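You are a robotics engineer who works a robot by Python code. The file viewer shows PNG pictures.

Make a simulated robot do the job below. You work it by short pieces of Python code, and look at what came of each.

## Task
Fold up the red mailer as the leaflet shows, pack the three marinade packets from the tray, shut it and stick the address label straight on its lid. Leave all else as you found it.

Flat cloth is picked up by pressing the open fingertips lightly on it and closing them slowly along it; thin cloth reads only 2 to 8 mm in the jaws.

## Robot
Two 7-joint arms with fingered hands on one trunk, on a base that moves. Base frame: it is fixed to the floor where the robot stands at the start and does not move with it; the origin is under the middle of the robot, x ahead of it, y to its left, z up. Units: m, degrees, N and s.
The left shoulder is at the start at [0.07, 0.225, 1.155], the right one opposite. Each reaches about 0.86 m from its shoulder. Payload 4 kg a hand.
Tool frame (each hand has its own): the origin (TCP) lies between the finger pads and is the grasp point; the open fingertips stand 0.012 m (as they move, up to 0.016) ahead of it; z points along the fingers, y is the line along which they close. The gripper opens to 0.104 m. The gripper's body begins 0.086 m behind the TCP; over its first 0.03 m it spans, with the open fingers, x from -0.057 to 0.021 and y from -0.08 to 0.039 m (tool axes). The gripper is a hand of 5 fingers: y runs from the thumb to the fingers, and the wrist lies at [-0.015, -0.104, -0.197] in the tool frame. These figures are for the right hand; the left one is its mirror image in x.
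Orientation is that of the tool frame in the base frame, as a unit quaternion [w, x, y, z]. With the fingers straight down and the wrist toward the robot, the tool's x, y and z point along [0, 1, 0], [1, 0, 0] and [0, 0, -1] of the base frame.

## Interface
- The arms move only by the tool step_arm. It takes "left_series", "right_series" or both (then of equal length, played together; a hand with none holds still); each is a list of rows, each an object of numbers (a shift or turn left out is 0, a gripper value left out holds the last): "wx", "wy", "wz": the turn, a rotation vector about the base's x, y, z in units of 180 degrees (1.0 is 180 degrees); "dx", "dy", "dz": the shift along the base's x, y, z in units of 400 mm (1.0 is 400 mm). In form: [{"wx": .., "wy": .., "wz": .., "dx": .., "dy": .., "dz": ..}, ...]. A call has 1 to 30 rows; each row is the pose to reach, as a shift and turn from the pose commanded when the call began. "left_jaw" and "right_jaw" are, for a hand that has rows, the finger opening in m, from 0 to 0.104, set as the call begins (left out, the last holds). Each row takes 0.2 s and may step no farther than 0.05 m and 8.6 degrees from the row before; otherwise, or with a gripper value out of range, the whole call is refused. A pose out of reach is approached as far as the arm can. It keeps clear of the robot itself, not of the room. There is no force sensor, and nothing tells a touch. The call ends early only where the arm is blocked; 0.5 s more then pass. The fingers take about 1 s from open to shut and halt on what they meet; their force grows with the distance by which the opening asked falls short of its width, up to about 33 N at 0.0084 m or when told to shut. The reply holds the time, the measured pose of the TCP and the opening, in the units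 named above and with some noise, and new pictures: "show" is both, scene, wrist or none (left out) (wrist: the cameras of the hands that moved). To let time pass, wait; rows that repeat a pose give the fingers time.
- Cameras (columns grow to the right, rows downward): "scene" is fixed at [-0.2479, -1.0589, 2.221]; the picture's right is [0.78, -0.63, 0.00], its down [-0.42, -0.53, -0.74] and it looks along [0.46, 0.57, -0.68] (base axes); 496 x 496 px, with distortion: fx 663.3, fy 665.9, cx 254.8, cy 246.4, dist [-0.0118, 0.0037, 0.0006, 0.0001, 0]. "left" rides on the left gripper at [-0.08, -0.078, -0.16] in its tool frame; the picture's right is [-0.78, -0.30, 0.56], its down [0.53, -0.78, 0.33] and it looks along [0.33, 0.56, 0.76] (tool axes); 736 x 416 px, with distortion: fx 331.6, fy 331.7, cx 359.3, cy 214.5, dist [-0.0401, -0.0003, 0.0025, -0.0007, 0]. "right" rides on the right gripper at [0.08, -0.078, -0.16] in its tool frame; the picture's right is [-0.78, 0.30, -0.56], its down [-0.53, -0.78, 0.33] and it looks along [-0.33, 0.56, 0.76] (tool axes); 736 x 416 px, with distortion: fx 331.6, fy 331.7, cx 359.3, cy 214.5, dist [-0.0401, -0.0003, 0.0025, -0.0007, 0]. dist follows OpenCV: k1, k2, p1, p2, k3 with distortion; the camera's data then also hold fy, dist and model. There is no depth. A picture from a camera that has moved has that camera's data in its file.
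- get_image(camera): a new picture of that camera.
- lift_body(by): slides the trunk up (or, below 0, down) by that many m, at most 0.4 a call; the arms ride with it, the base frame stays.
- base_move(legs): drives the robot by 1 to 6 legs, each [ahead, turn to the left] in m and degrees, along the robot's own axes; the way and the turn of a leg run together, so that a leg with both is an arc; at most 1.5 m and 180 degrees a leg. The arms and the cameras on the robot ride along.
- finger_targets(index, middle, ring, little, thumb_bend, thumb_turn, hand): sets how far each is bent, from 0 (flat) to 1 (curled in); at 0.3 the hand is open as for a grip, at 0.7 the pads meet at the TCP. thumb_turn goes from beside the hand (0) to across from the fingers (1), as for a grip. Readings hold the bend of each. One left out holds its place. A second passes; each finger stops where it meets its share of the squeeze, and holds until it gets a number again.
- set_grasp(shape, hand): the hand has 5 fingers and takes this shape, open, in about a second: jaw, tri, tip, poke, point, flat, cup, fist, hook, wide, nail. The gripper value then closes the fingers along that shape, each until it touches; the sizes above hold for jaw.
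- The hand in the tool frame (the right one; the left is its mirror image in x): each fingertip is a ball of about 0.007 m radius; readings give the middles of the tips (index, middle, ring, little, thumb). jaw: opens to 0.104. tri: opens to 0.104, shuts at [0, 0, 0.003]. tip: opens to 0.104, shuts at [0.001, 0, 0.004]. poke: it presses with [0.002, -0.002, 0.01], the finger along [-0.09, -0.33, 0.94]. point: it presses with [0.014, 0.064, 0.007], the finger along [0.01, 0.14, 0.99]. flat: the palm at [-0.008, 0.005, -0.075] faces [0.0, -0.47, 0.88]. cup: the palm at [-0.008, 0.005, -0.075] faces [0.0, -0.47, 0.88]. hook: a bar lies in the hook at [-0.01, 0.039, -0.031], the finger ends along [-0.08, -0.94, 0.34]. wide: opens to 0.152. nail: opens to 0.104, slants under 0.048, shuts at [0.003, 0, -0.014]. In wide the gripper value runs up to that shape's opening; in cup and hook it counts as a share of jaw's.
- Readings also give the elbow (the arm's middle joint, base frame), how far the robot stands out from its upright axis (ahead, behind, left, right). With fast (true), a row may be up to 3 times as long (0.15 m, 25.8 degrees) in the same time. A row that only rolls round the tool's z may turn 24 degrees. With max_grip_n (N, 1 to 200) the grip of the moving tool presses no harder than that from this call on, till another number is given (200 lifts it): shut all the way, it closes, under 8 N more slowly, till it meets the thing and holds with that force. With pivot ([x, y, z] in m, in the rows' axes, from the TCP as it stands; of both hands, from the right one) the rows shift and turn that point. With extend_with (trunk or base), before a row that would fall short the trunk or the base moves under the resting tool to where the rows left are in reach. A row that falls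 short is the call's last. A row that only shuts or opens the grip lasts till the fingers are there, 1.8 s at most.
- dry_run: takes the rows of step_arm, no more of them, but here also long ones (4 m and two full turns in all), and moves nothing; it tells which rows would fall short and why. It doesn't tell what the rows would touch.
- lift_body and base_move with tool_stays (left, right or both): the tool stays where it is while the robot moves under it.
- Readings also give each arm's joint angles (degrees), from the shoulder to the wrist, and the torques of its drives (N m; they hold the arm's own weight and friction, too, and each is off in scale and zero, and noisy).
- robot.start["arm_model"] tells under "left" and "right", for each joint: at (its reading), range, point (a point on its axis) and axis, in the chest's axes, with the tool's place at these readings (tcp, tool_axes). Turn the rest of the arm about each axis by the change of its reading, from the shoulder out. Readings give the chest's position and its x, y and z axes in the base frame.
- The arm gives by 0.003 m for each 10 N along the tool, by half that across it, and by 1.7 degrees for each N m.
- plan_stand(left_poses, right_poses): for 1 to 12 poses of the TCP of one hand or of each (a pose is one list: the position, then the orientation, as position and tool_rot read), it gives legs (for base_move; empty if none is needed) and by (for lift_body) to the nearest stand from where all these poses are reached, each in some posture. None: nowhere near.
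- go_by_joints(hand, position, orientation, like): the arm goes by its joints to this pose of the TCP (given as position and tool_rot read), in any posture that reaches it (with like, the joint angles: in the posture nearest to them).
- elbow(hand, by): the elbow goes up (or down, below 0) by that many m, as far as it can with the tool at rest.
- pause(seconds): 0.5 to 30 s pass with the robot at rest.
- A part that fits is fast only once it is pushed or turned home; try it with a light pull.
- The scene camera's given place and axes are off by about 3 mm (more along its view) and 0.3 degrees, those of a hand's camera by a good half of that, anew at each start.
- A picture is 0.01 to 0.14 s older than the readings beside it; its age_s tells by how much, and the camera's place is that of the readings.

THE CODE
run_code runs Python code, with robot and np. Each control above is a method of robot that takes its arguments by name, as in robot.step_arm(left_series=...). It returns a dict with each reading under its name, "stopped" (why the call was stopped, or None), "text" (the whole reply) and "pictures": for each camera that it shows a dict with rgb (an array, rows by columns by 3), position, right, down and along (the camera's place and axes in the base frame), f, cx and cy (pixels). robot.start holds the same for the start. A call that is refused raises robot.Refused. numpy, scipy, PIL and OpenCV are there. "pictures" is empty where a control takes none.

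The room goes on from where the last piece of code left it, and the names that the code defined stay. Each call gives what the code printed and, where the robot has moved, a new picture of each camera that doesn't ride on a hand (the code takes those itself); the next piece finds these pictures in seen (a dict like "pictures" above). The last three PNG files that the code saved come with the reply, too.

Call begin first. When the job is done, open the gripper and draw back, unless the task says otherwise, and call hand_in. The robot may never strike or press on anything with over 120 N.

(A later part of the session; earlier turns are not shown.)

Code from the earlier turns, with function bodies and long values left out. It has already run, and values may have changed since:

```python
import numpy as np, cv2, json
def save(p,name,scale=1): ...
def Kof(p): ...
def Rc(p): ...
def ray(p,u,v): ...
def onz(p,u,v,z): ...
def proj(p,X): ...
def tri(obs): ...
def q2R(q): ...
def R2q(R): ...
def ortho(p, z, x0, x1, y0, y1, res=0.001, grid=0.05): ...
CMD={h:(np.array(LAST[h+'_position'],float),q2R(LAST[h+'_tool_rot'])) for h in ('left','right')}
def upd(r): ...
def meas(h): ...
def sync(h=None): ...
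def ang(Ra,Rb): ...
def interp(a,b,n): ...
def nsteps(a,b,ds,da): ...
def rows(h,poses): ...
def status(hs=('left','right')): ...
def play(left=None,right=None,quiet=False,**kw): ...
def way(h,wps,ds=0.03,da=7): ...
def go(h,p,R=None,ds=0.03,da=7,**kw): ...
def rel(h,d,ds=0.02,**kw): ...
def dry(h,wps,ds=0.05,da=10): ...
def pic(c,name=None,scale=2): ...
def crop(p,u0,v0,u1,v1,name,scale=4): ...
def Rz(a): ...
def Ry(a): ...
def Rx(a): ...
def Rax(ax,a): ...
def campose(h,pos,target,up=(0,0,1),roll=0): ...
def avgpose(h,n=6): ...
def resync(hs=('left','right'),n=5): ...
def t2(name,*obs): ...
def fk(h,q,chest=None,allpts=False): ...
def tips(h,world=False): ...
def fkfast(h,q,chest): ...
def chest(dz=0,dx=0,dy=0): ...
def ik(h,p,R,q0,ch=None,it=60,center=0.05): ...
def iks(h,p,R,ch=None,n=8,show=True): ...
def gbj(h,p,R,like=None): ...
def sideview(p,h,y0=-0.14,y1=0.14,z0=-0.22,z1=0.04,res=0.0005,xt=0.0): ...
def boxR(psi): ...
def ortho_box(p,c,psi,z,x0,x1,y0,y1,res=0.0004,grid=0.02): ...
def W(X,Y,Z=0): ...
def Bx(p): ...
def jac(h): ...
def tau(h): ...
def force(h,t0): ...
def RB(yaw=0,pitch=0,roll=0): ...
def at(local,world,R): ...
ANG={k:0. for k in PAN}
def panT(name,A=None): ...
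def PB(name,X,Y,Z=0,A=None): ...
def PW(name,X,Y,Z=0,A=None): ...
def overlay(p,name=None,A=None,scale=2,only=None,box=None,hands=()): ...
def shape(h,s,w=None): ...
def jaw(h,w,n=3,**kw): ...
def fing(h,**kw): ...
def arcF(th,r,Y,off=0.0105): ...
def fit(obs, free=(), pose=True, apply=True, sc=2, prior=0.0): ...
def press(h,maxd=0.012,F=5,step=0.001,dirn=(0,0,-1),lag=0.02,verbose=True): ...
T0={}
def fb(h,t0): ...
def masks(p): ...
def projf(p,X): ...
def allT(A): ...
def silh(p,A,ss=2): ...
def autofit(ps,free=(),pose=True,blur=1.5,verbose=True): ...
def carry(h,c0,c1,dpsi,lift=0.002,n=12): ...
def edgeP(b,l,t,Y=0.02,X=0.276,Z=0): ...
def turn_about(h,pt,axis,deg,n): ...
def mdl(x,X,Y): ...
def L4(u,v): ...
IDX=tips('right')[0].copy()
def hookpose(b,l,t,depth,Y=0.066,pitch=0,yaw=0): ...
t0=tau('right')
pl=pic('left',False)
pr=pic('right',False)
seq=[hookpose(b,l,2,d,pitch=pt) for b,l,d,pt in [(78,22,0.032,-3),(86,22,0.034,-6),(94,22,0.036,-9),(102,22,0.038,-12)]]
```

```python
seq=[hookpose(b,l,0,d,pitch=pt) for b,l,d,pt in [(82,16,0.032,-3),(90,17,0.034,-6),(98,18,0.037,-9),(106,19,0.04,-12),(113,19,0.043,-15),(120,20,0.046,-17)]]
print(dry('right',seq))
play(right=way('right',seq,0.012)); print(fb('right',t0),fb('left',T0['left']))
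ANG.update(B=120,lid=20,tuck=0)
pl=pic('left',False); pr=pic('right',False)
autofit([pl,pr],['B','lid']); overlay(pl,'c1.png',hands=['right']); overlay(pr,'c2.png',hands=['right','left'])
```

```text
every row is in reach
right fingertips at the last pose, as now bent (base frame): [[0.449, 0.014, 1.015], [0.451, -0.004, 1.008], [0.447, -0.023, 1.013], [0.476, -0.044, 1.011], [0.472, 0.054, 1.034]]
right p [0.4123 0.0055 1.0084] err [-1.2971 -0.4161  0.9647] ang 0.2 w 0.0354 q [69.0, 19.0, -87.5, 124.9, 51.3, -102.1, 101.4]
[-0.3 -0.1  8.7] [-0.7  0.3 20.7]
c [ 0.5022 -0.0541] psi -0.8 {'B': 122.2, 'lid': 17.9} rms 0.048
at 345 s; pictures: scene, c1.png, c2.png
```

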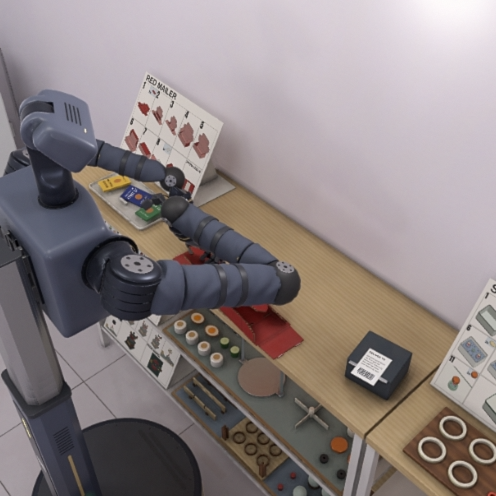

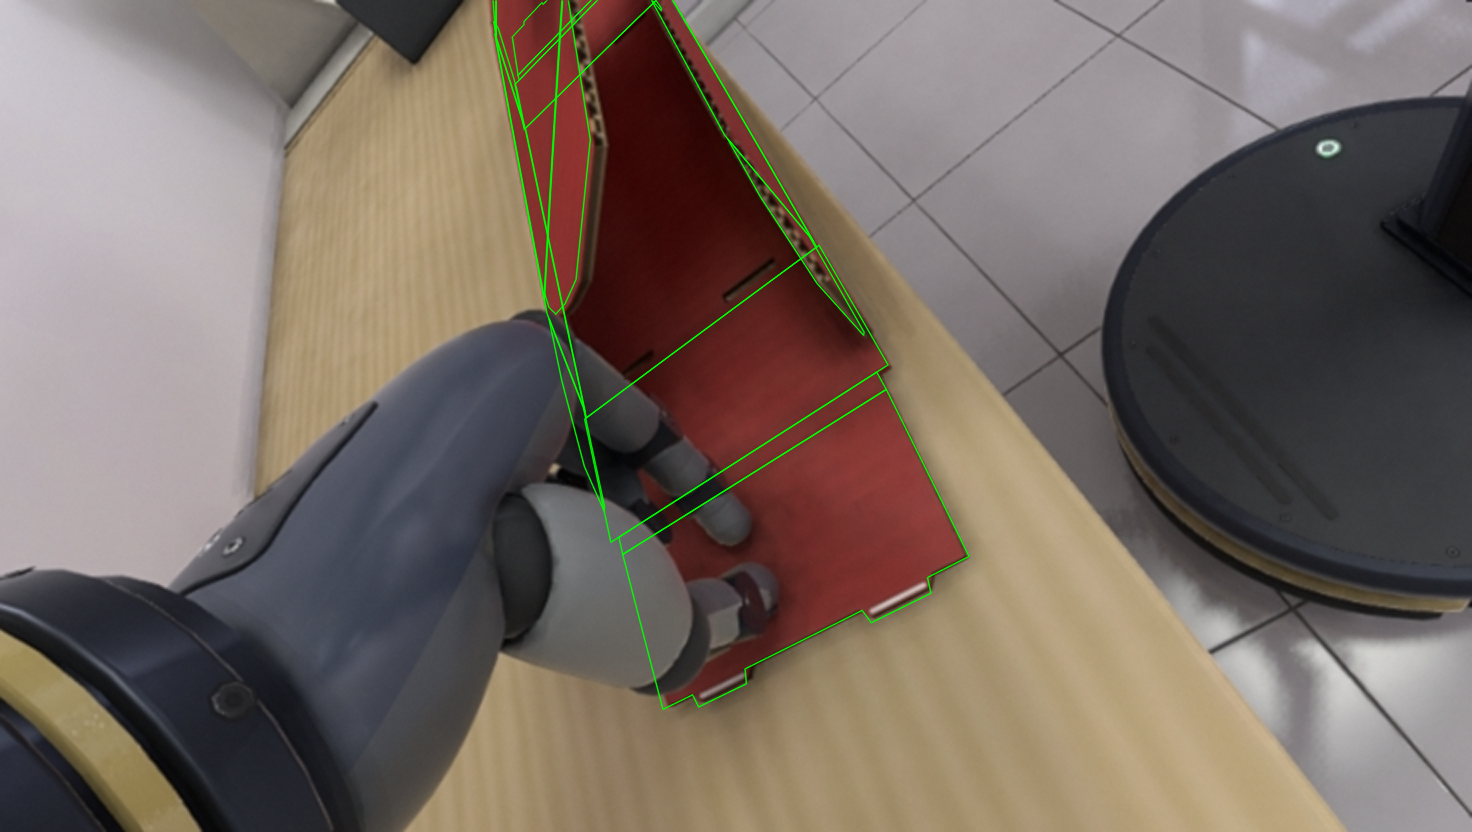

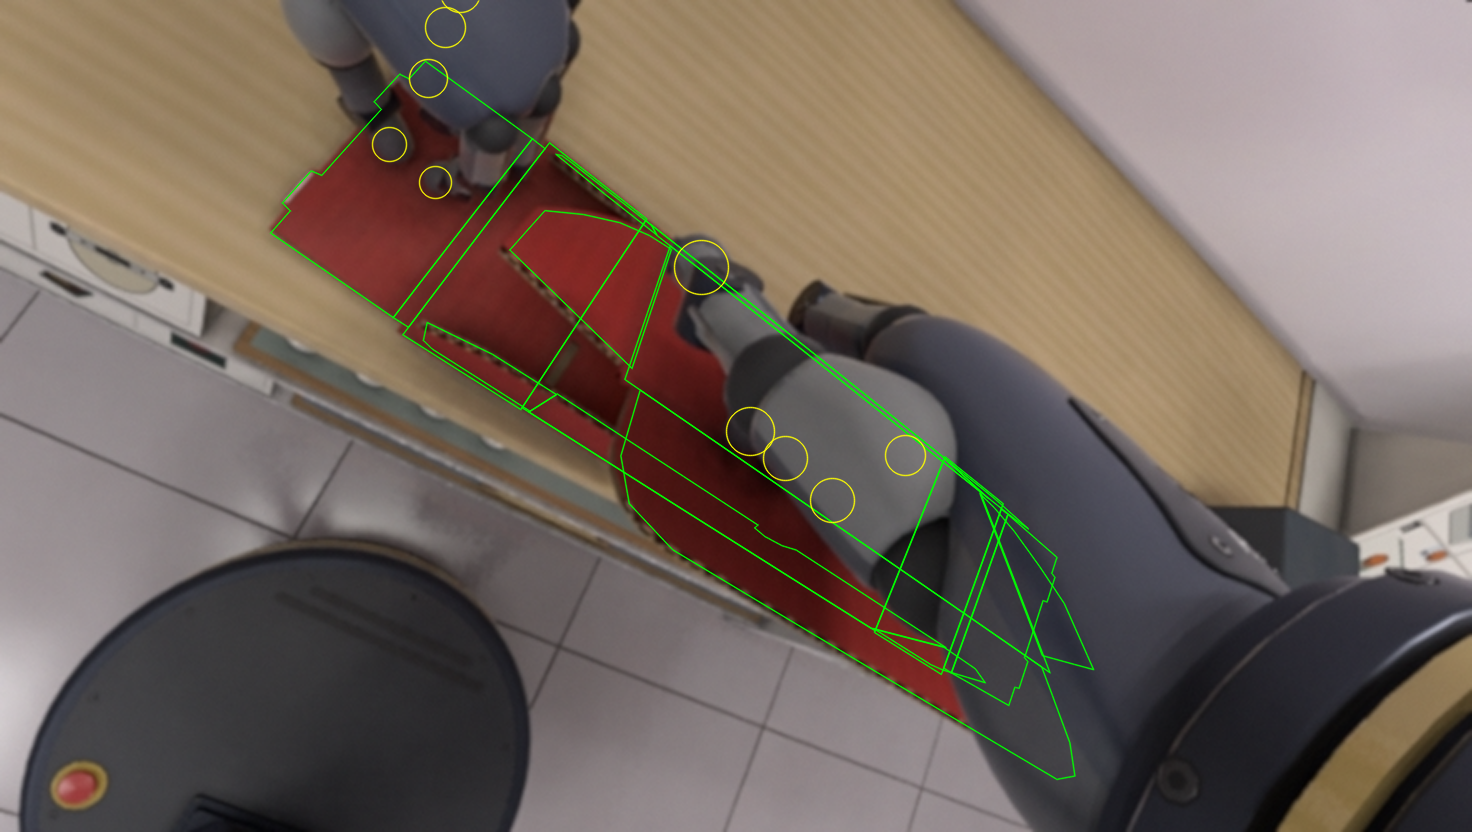

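```python
def lidpose(b,l,X,Y=0.066,pitch=0,off=0.0105):
    return at(IDX,PW('lid',X,Y,-off,{'B':b,'lid':l}),RB(0,pitch))
seq=[lidpose(b,l,X,pitch=pt) for b,l,X,pt in [(125,18,0.218,-17),(130,18,0.203,-15),(135,18,0.192,-12),(139,17,0.185,-10)]]
print(dry('right',seq))
play(right=way('right',seq,0.008)); print(fb('right',t0),fb('left',T0['left']))
ANG.update(B=139,lid=17,tuck=0)
pl=pic('left',False); pr=pic('right',False)
autofit([pl,pr],['B','lid'],pose=False); overlay(pl,'c1.png',hands=['right']); overlay(pr,'c2.png',hands=['right','left'])
```

```text
every row is in reach
right fingertips at the last pose, as now bent (base frame): [[0.455, 0.013, 0.959], [0.458, -0.005, 0.952], [0.452, -0.023, 0.957], [0.482, -0.044, 0.958], [0.475, 0.054, 0.981]]
right p [0.4197 0.0045 0.9498] err [-0.8438 -1.0699  2.9212] ang 0.4 w 0.0354 q [64.7, 18.8, -97.0, 123.0, 35.4, -98.0, 104.2]
[ 2.3  0.1 10.9] [-2.2  0.4 22.6]
c [ 0.5022 -0.0541] psi -0.8 {'B': 131.0, 'lid': 30.7} rms 0.046
at 348 s; pictures: scene, c1.png, c2.png
```

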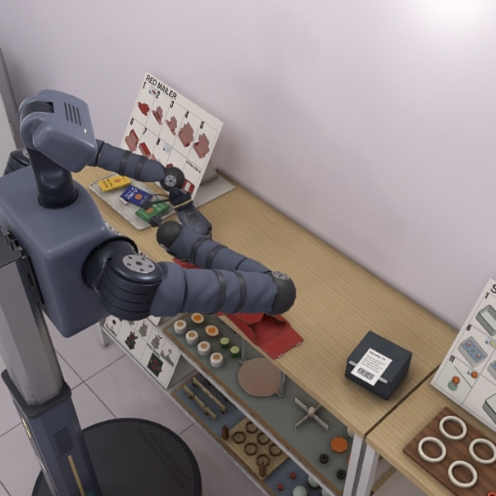

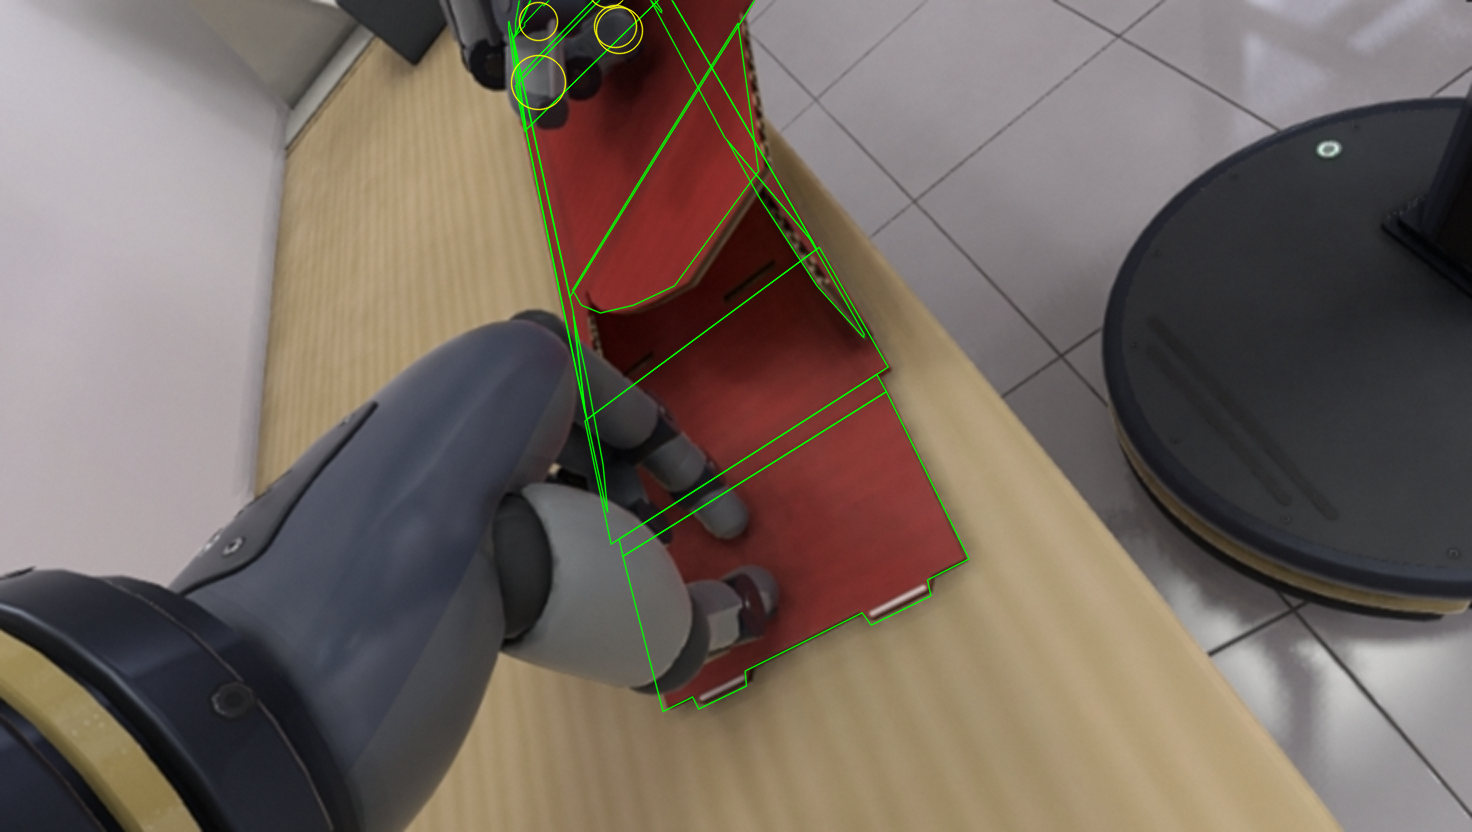

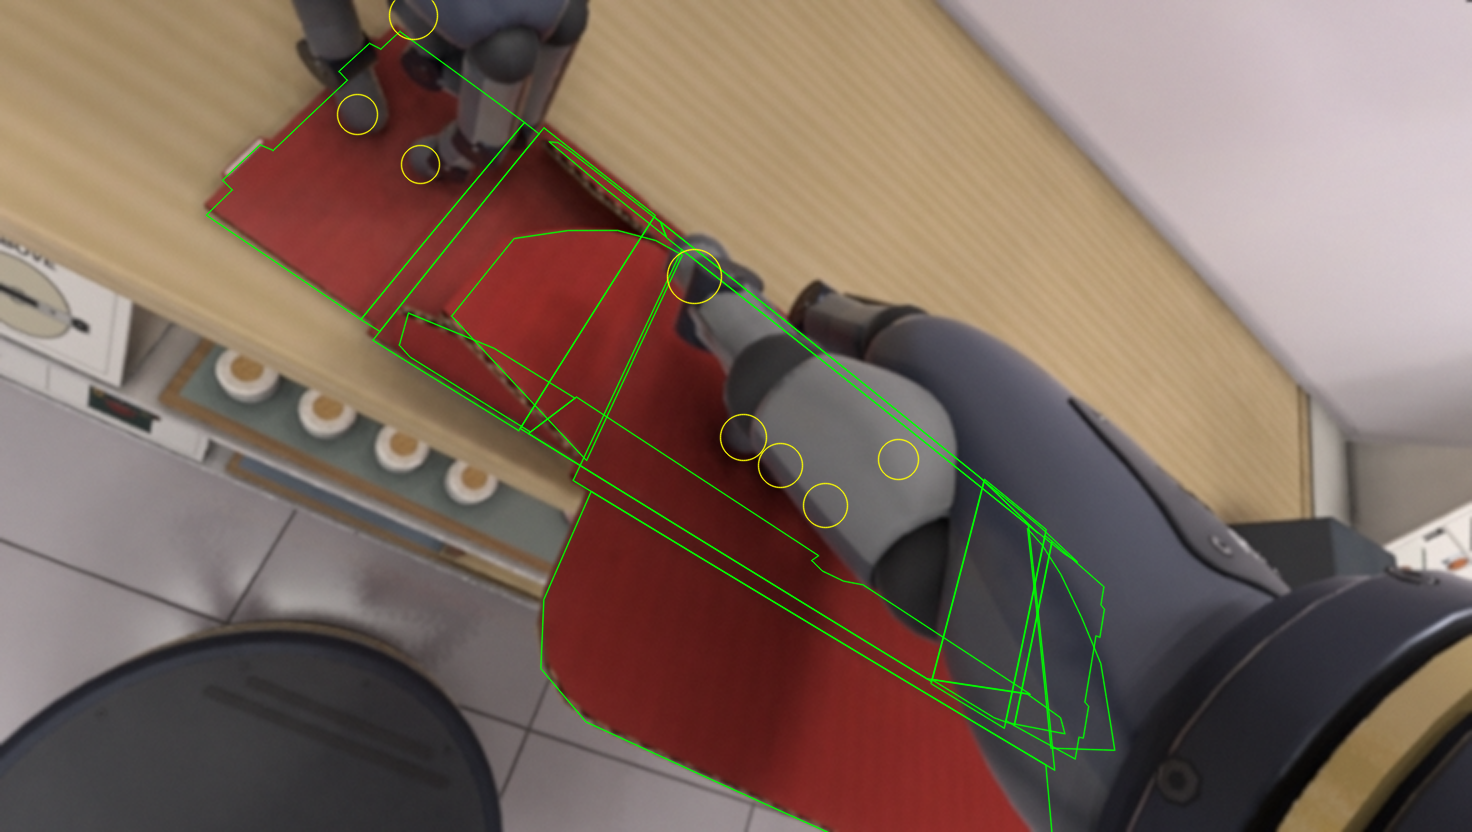

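```python
seq=[lidpose(b,l,X,pitch=pt,off=0.013) for b,l,X,pt in [(139,18,0.175,-10),(141,17,0.165,-10),(142,17,0.160,-10)]]
play(right=way('right',seq,0.005)); print(fb('right',t0),fb('left',T0['left']))
pl=pic('left',False); overlay(pl,'c1.png',{'B':142,'lid':17},hands=['right'])
seq=[lidpose(b,l,X,pitch=pt,off=0.013) for b,l,X,pt in [(138,16,0.175,-10),(132,14,0.195,-12),(124,12,0.21,-15),(114,9,0.225,-15),(104,6,0.235,-12),(94,3,0.245,-8),(86,1,0.25,-4),(78,0,0.255,0)]]
play(right=way('right',seq,0.012))
rel('right',[0.005,0,0.06],quiet=True)
ANG.update(B=90,lid=2,tuck=0)
pl=pic('left',False); pr=pic('right',False)
autofit([pl,pr],['B','lid'],pose=False); overlay(pl,'c2.png',hands=['right']); overlay(pr,'c3.png',hands=['right','left'])
```

```text
right p [0.4402 0.0047 0.9374] err [-0.7419 -0.5703  2.6689] ang 0.5 w 0.0354 q [65.1, 19.5, -97.8, 119.0, 35.1, -93.9, 102.1]
[ 1.9  1.1 10.1] [-1.5  1.4 22.1]
right p [0.5796 0.0003 1.0569] err [-0.7285 -2.923   1.1296] ang 0.3 w 0.0354 q [77.6, 20.1, -86.0, 108.0, 41.7, -91.5, 86.5]
c [ 0.5022 -0.0541] psi -0.8 {'B': 104.6, 'lid': -6.6} rms 0.124
at 356 s; pictures: scene, c1.png, c2.png, c3.png
```

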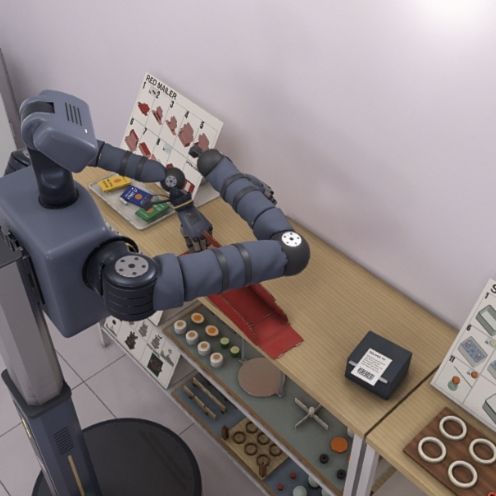

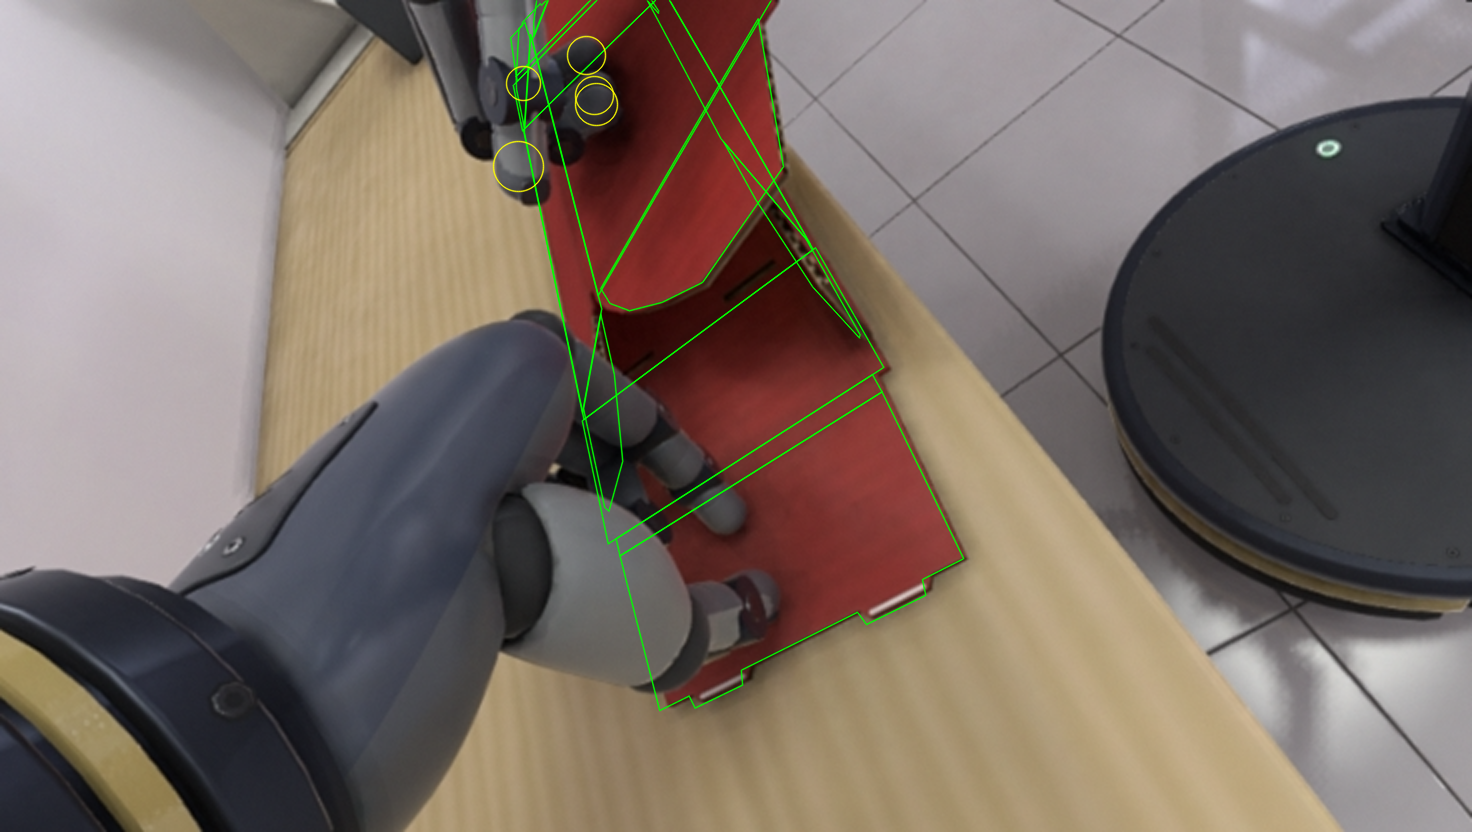

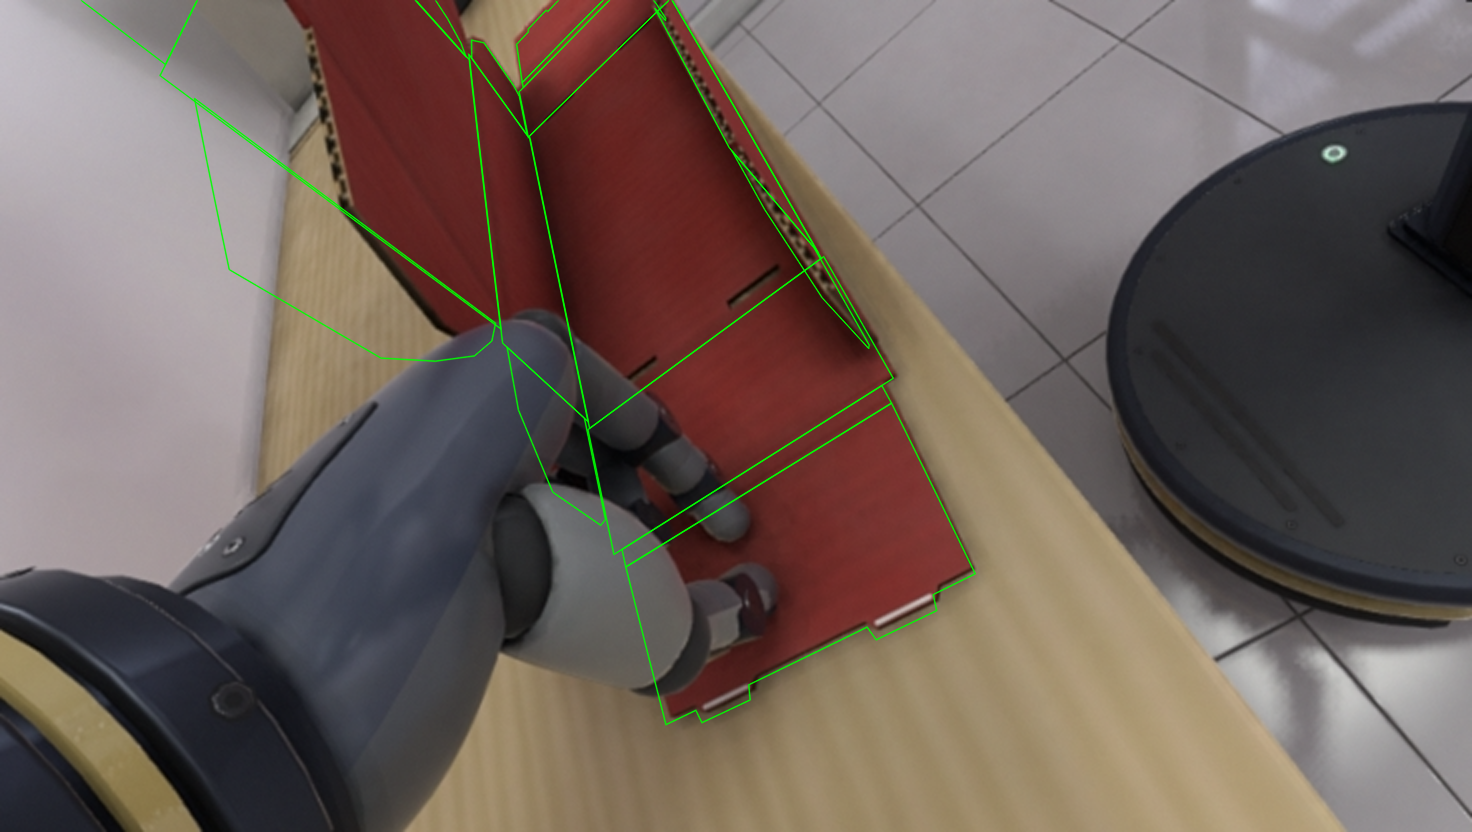

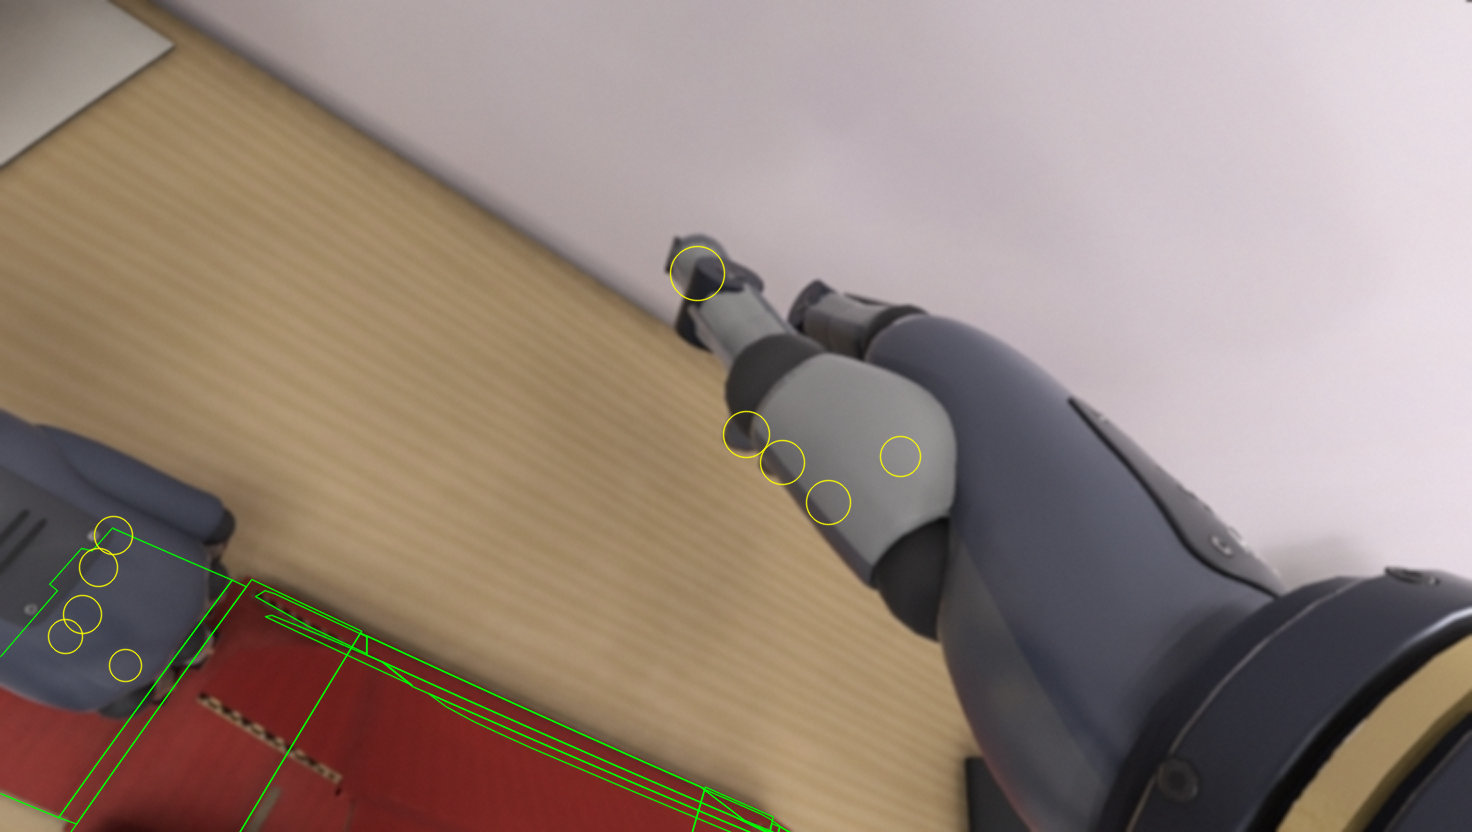

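```python
ANG.update(B=108,lid=8,tuck=0)
autofit([pl,pr],['B','lid'],pose=False); overlay(pl,'c2.png',hands=['right'])
go('right',[0.56,-0.20,1.14],RB(0,0),quiet=True)
go('right',[0.50,-0.36,1.06],RB(45,0))
pr=pic('right',False); overlay(pr,'c3.png')
```

```text
c [ 0.5022 -0.0541] psi -0.8 {'B': 108.4, 'lid': 7.1} rms 0.047
right p [ 0.4977 -0.3607  1.0587] err [-2.3 -0.7 -1.3] ang 0.4 w 0.0354 q [66.8, 90.7, -76.7, 115.2, 101.8, -46.4, -26.6]
at 361 s; pictures: scene, c2.png, c3.png
```

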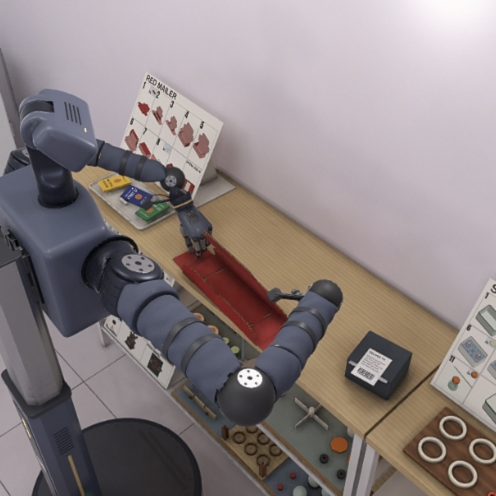

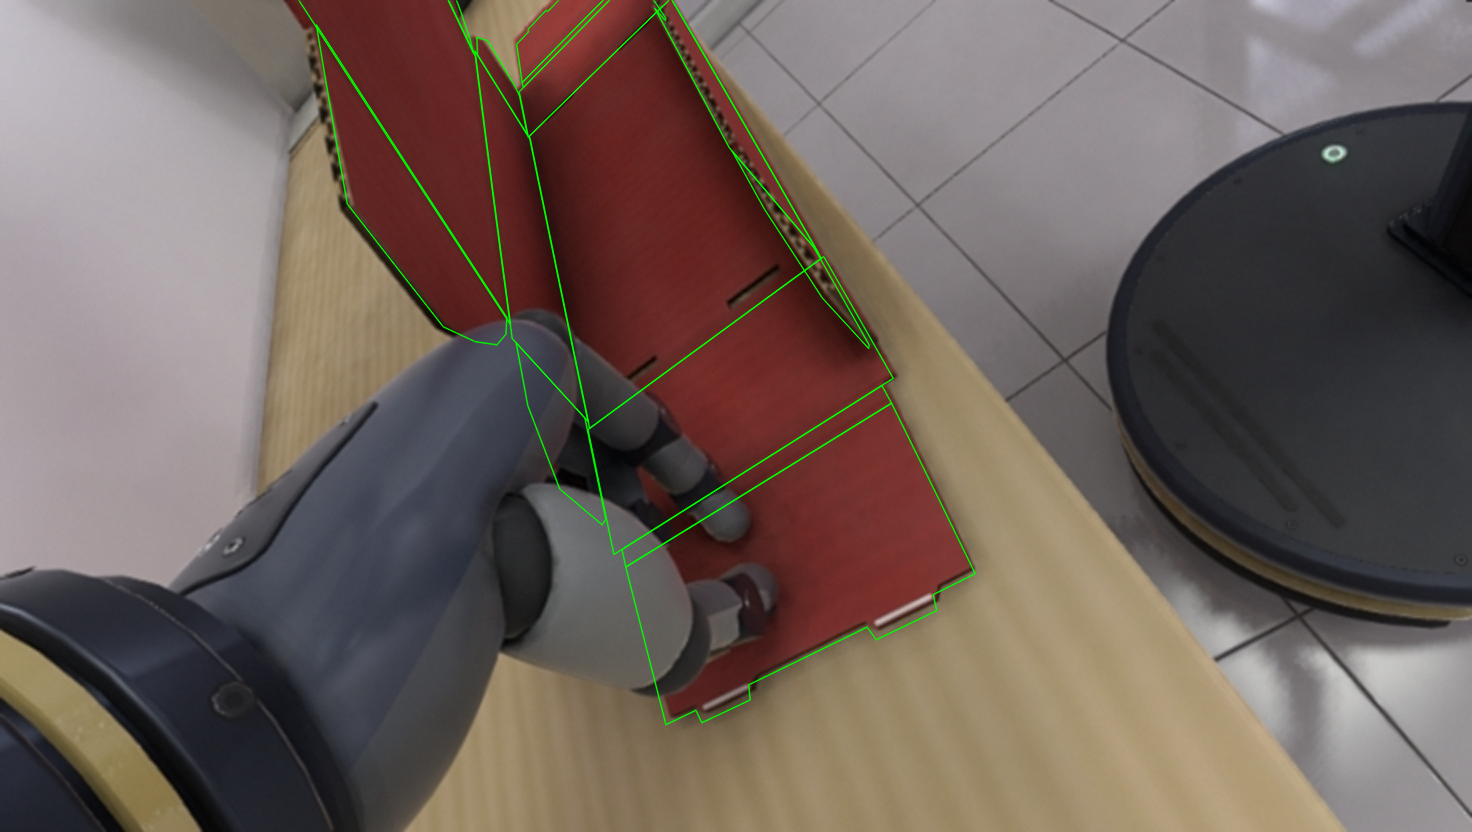

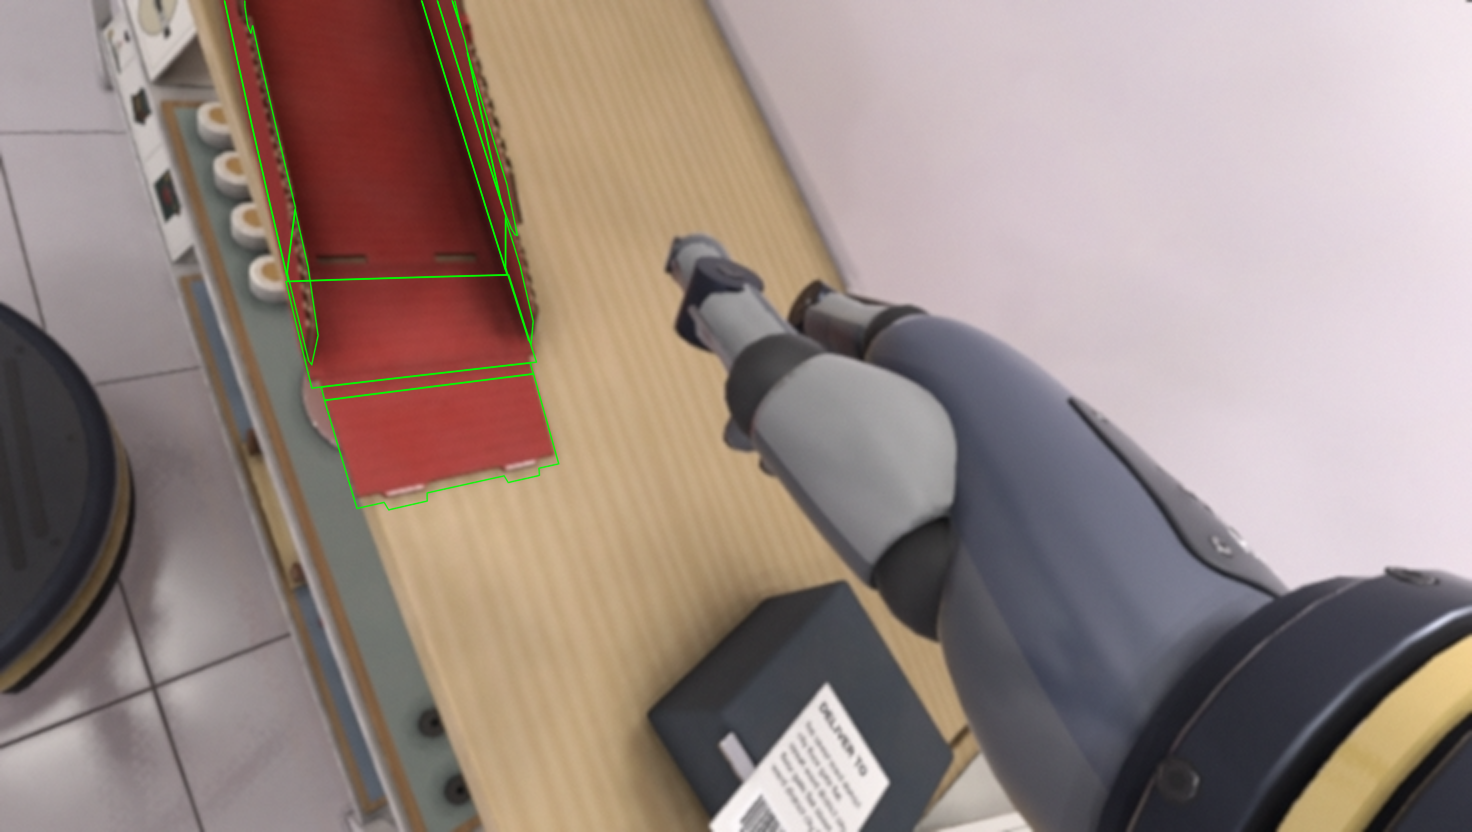

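```python
shape('right','point'); PT=tips('right')[0].copy(); print(PT)
def pushback(b,l,X=0.255,off=0.009,Y=0.04,pitch=22):
    return at(PT,PW('tuck',X,Y,off,{'B':b,'lid':l,'tuck':0}),RB(10,pitch))
st=pushback(108,7,off=0.035)
w=[([0.42,-0.25,1.13],RB(20,15)),(st[0]+[0,0,0.02],st[1]),st]
print(dry('right',w+[pushback(72,-13)])); 
play(right=way('right',w))
seq=[pushback(b,l) for b,l in [(108,7),(101,3),(95,-1),(88,-5),(82,-9),(77,-12),(72,-13)]]
play(right=way('right',seq,0.012))
keep=dict(ANG); ANG.update(B=72,lid=-13); pl=pic('left',False); autofit(pl,['B','lid'],pose=False); overlay(pl,'c1.png',hands=['right'])
play(right=way('right',seq[::-1][1:]+[st],0.015))
ANG.update(B=95,lid=2); pl=pic('left',False); autofit(pl,['B','lid'],pose=False); overlay(pl,'c2.png',hands=['right'])
```

```text
[ 0.0139  0.0635 -0.0006]
right hand would fall short: row 3, 4, 5, 6, 7, 8, 9, 10, 11, 12, 13, 14 (row 3: joint 4 at its end (1 is at the shoulder); short by 0.009 m and 2.0 degrees; another posture of the arm reaches the last pose; with extend_with the robot looks for a place from which the rows are in reach)
right fingertips at the last pose, as now bent (base frame): [[0.642, -0.016, 1.063], [0.56, -0.053, 1.087], [0.558, -0.069, 1.087], [0.56, -0.082, 1.091], [0.603, -0.018, 1.075]]
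right p [ 0.4436 -0.2826  1.1117] err [  48.3701 -246.1636   87.3135] ang 20.9 w 0.0962 q [71.9, 101.8, -78.3, 143.7, 68.0, -38.7, 25.6]
right p [ 0.6336 -0.2867  1.1224] err [  47.1068 -247.4543   85.4907] ang 21.0 w 0.0962 q [75.3, 70.6, -74.1, 107.7, 75.9, -46.9, 13.1]
c [ 0.5022 -0.0541] psi -0.8 {'B': 119.7, 'lid': -61.3} rms 0.289
right p [ 0.4426 -0.2855  1.1089] err [  47.3701 -249.0636   84.5135] ang 21.0 w 0.0962 q [67.8, 102.1, -74.6, 143.6, 68.3, -37.8, 25.8]
c [ 0.5022 -0.0541] psi -0.8 {'B': 110.9, 'lid': -6.2} rms 0.108
at 373 s; pictures: scene, c1.png, c2.png
```

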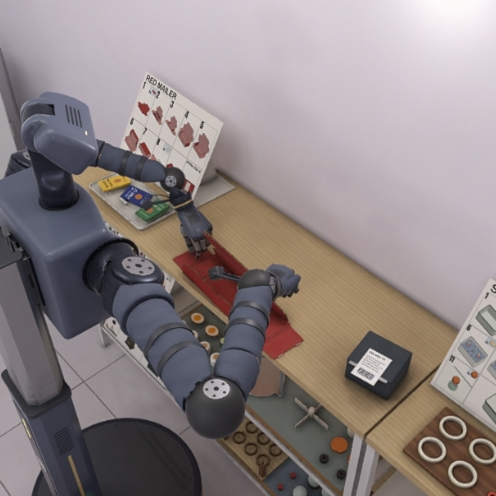

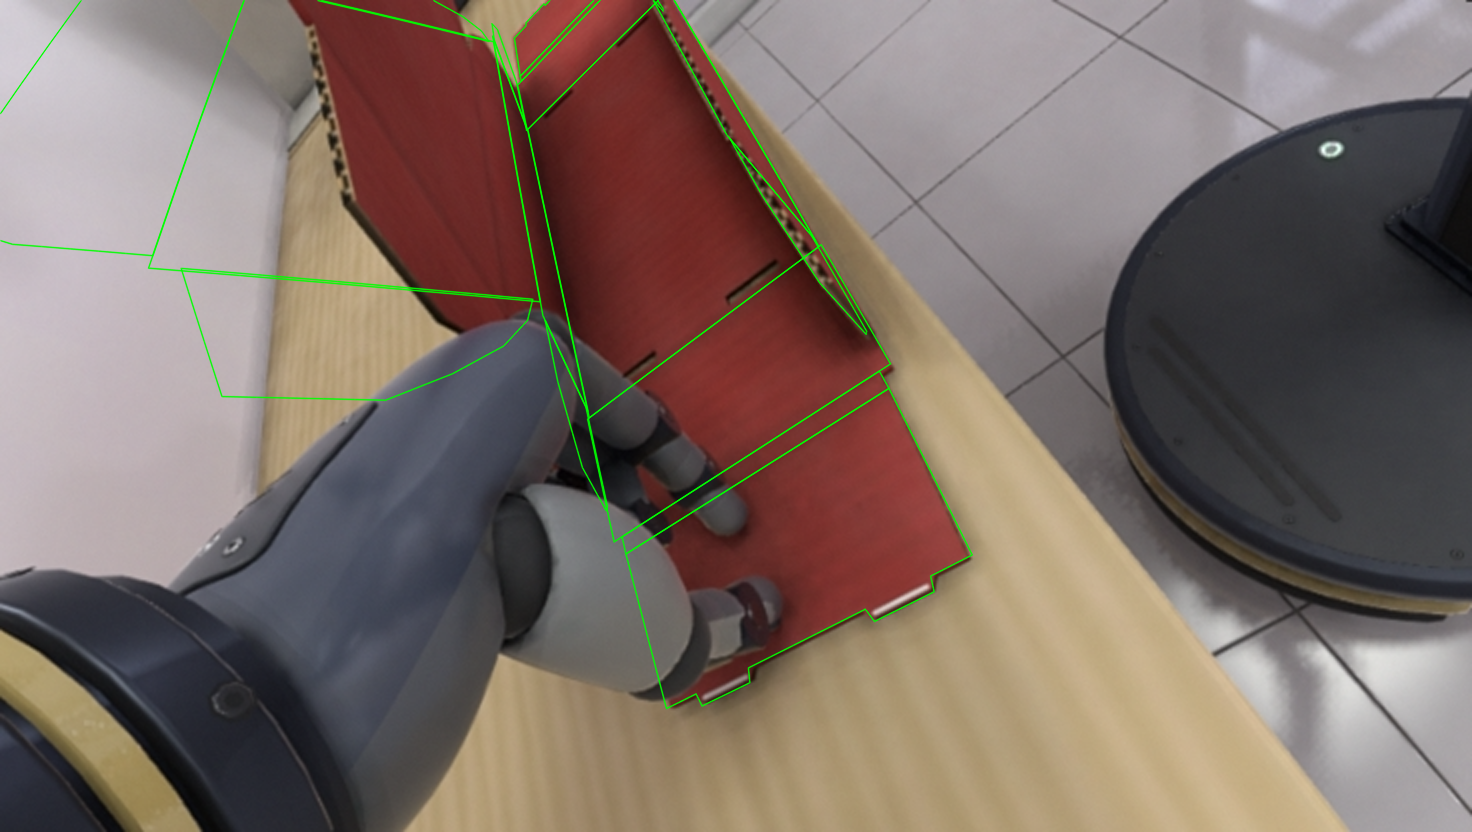

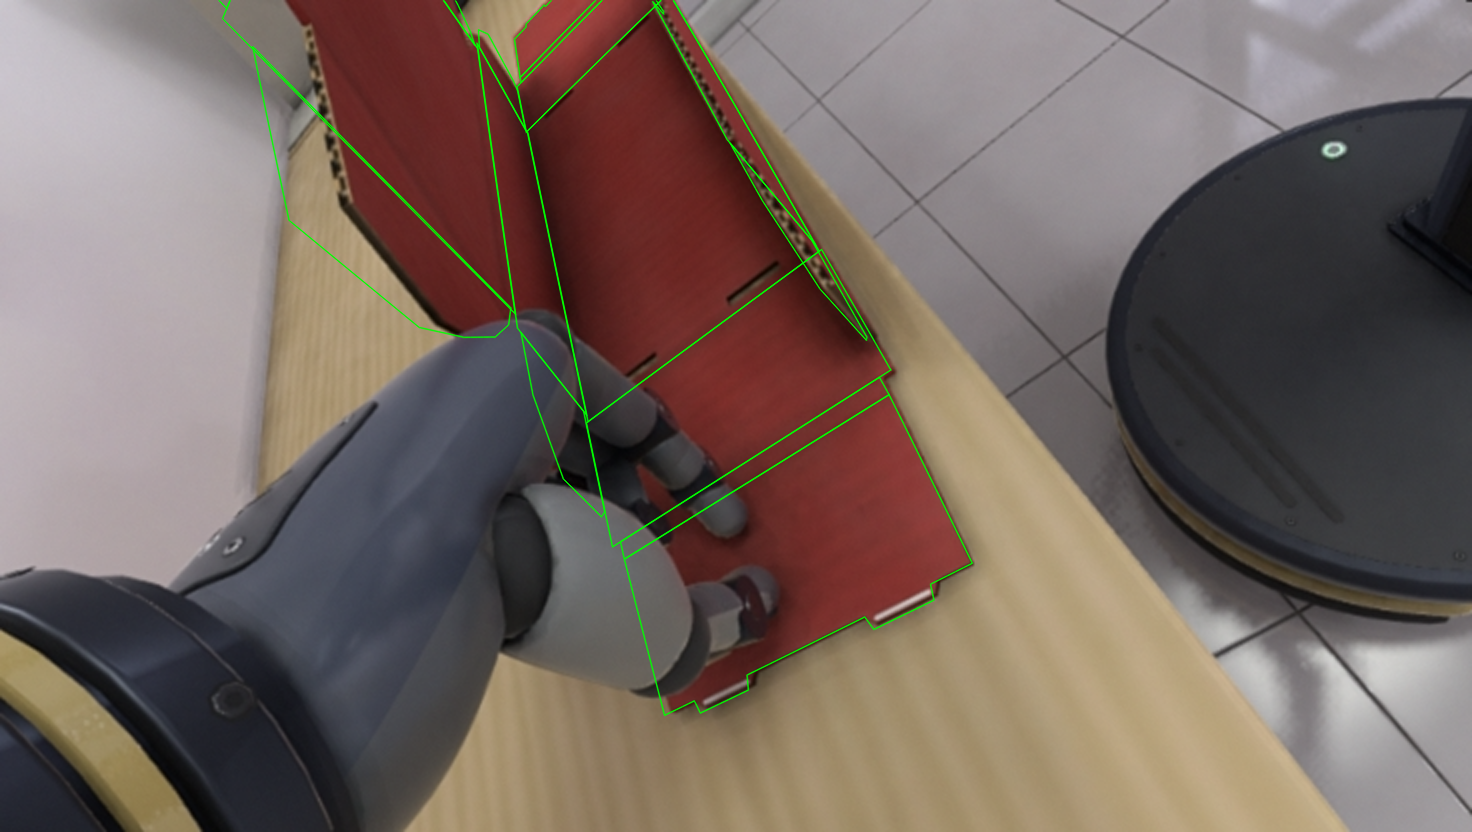

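```python
class Abort(Exception): pass
def play(left=None,right=None,quiet=False,check=True,tol=0.02,**kw):
    seq={h:s for h,s in (('left',left),('right',right)) if s}
    n=max(len(s) for s in seq.values())
    for h in seq: seq[h]=list(seq[h])+[seq[h][-1]]*(n-len(seq[h]))
    i=0
    while i<n:
        j=min(n,i+30)
        while any(ang(CMD[h][1],p[1])>170 for h in seq for p in seq[h][i:j]): j-=1
        a={h+'_series':rows(h,seq[h][i:j]) for h in seq}
        moving=any(np.linalg.norm(s[j-1][0]-CMD[h][0])>0.005 or ang(s[j-1][1],CMD[h][1])>1 for h,s in seq.items())
        if check and moving:
            t=robot.dry_run(**a)['text']
            if 'short' in t: raise Abort('dry: '+t[:420])
        r=upd(robot.step_arm(**a,**kw))
        for h in seq: CMD[h]=seq[h][j-1]
        bad=[h for h in seq if np.linalg.norm(meas(h)[0]-CMD[h][0])>tol or ang(meas(h)[1],CMD[h][1])>7]
        if r['stopped'] or bad or 'short' in r['text']:
            status(seq.keys()); txt=[l for l in r['text'].split('\n') if 'short' in l]
            for h in seq: sync(h)
            raise Abort(f"stopped={r['stopped']} bad={bad} {txt}")
        i=j
    if not quiet: status(seq.keys())
    return r
sync('right'); ANG.update(B=108,lid=7,tuck=0)
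def pushback(b,l,X=0.255,off=0.009,Y=-0.04,pitch=10,yaw=50):
    return at(PT,PW('tuck',X,Y,off,{'B':b,'lid':l,'tuck':0}),RB(yaw,0)@Rx(pitch))
for yaw in (20,40,60):
  for pitch in (0,15):
    st=pushback(108,7,off=0.03,yaw=yaw,pitch=pitch); print(yaw,pitch,st[1][:,2],dry('right',[st,pushback(72,-13,yaw=yaw,pitch=pitch)])[:150].split('\n')[0])
```

```text
20 0 [ 0.  0. -1.] right hand would fall short: row 1, 2, 3, 4, 5 (row 1: joint 4 at its end (1 is at the shoulder); short by 0.042 m and 3.0 degrees; another posture of
20 15 [-0.2445 -0.0849 -0.9659] right hand would fall short: row 1, 2, 3, 4, 5 (row 1: joint 4 at its end (1 is at the shoulder); short by 0.041 m and 6.0 degrees; another posture of
40 0 [ 0.  0. -1.] right hand would fall short: row 1, 2, 3, 4 (row 1: joint 4 at its end (1 is at the shoulder); short by 0.035 m and 3.0 degrees; another posture of th
40 15 [-0.2007 -0.1634 -0.9659] right hand would fall short: row 1, 2, 3 (row 1: joint 4 at its end (1 is at the shoulder); short by 0.03 m and 5.0 degrees; another posture of the ar
60 0 [ 0.  0. -1.] every row is in reach
60 15 [-0.1327 -0.2222 -0.9659] every row is in reach
at 373 s; pictures: scene
```

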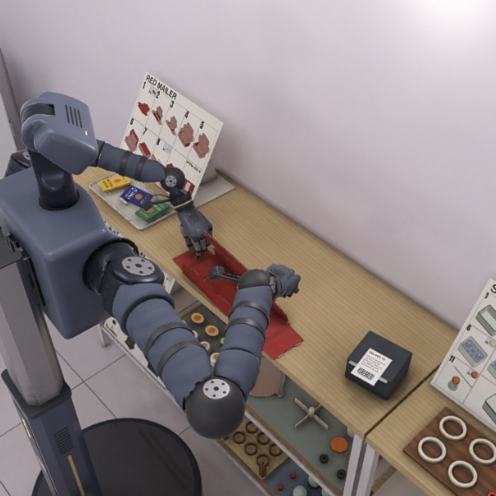

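```python
def pushback(b,l,X=0.260,off=0.009,Y=0.0,pitch=0,yaw=60):
    return at(PT,PW('tuck',X,Y,off,{'B':b,'lid':l,'tuck':0}),RB(yaw,pitch))
st=pushback(108,7,off=0.022)
w=[(np.array([0.47,-0.27,1.13]),RB(55)),(st[0]+[0,0,0.045],st[1]),st]
play(right=way('right',w))
seq=[pushback(b,l) for b,l in [(108,7),(101,3),(95,-1),(88,-5),(82,-9),(77,-12),(72,-13)]]
play(right=way('right',seq,0.012))
ANG.update(B=72,lid=-13); pl=pic('left',False); autofit(pl,['B','lid'],pose=False); overlay(pl,'c1.png',hands=['right'])
play(right=way('right',seq[::-1][1:]+[st],0.015))
ANG.update(B=98,lid=2); pl=pic('left',False); autofit(pl,['B','lid'],pose=False); overlay(pl,'c2.png',hands=['right'])
```

```text
right p [ 0.4399 -0.1122  1.0588] err [0.5182 2.9624 0.6441] ang 0.6 w 0.0962 q [67.8, 60.1, -74.6, 137.1, 68.0, -60.1, 18.9]
right p [ 0.6233 -0.1177  1.064 ] err [-0.2521  0.1675 -0.9389] ang 0.5 w 0.0962 q [72.5, 43.8, -72.1, 97.2, 83.4, -60.3, -9.3]
c [ 0.5022 -0.0541] psi -0.8 {'B': 58.3, 'lid': 4.2} rms 0.049
right p [ 0.4395 -0.1121  1.0577] err [ 0.1182  3.0624 -0.4559] ang 0.5 w 0.0962 q [65.8, 60.2, -73.4, 137.1, 67.2, -60.2, 18.4]
c [ 0.5022 -0.0541] psi -0.8 {'B': 73.5, 'lid': 21.0} rms 0.158
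at 386 s; pictures: scene, c1.png, c2.png
```

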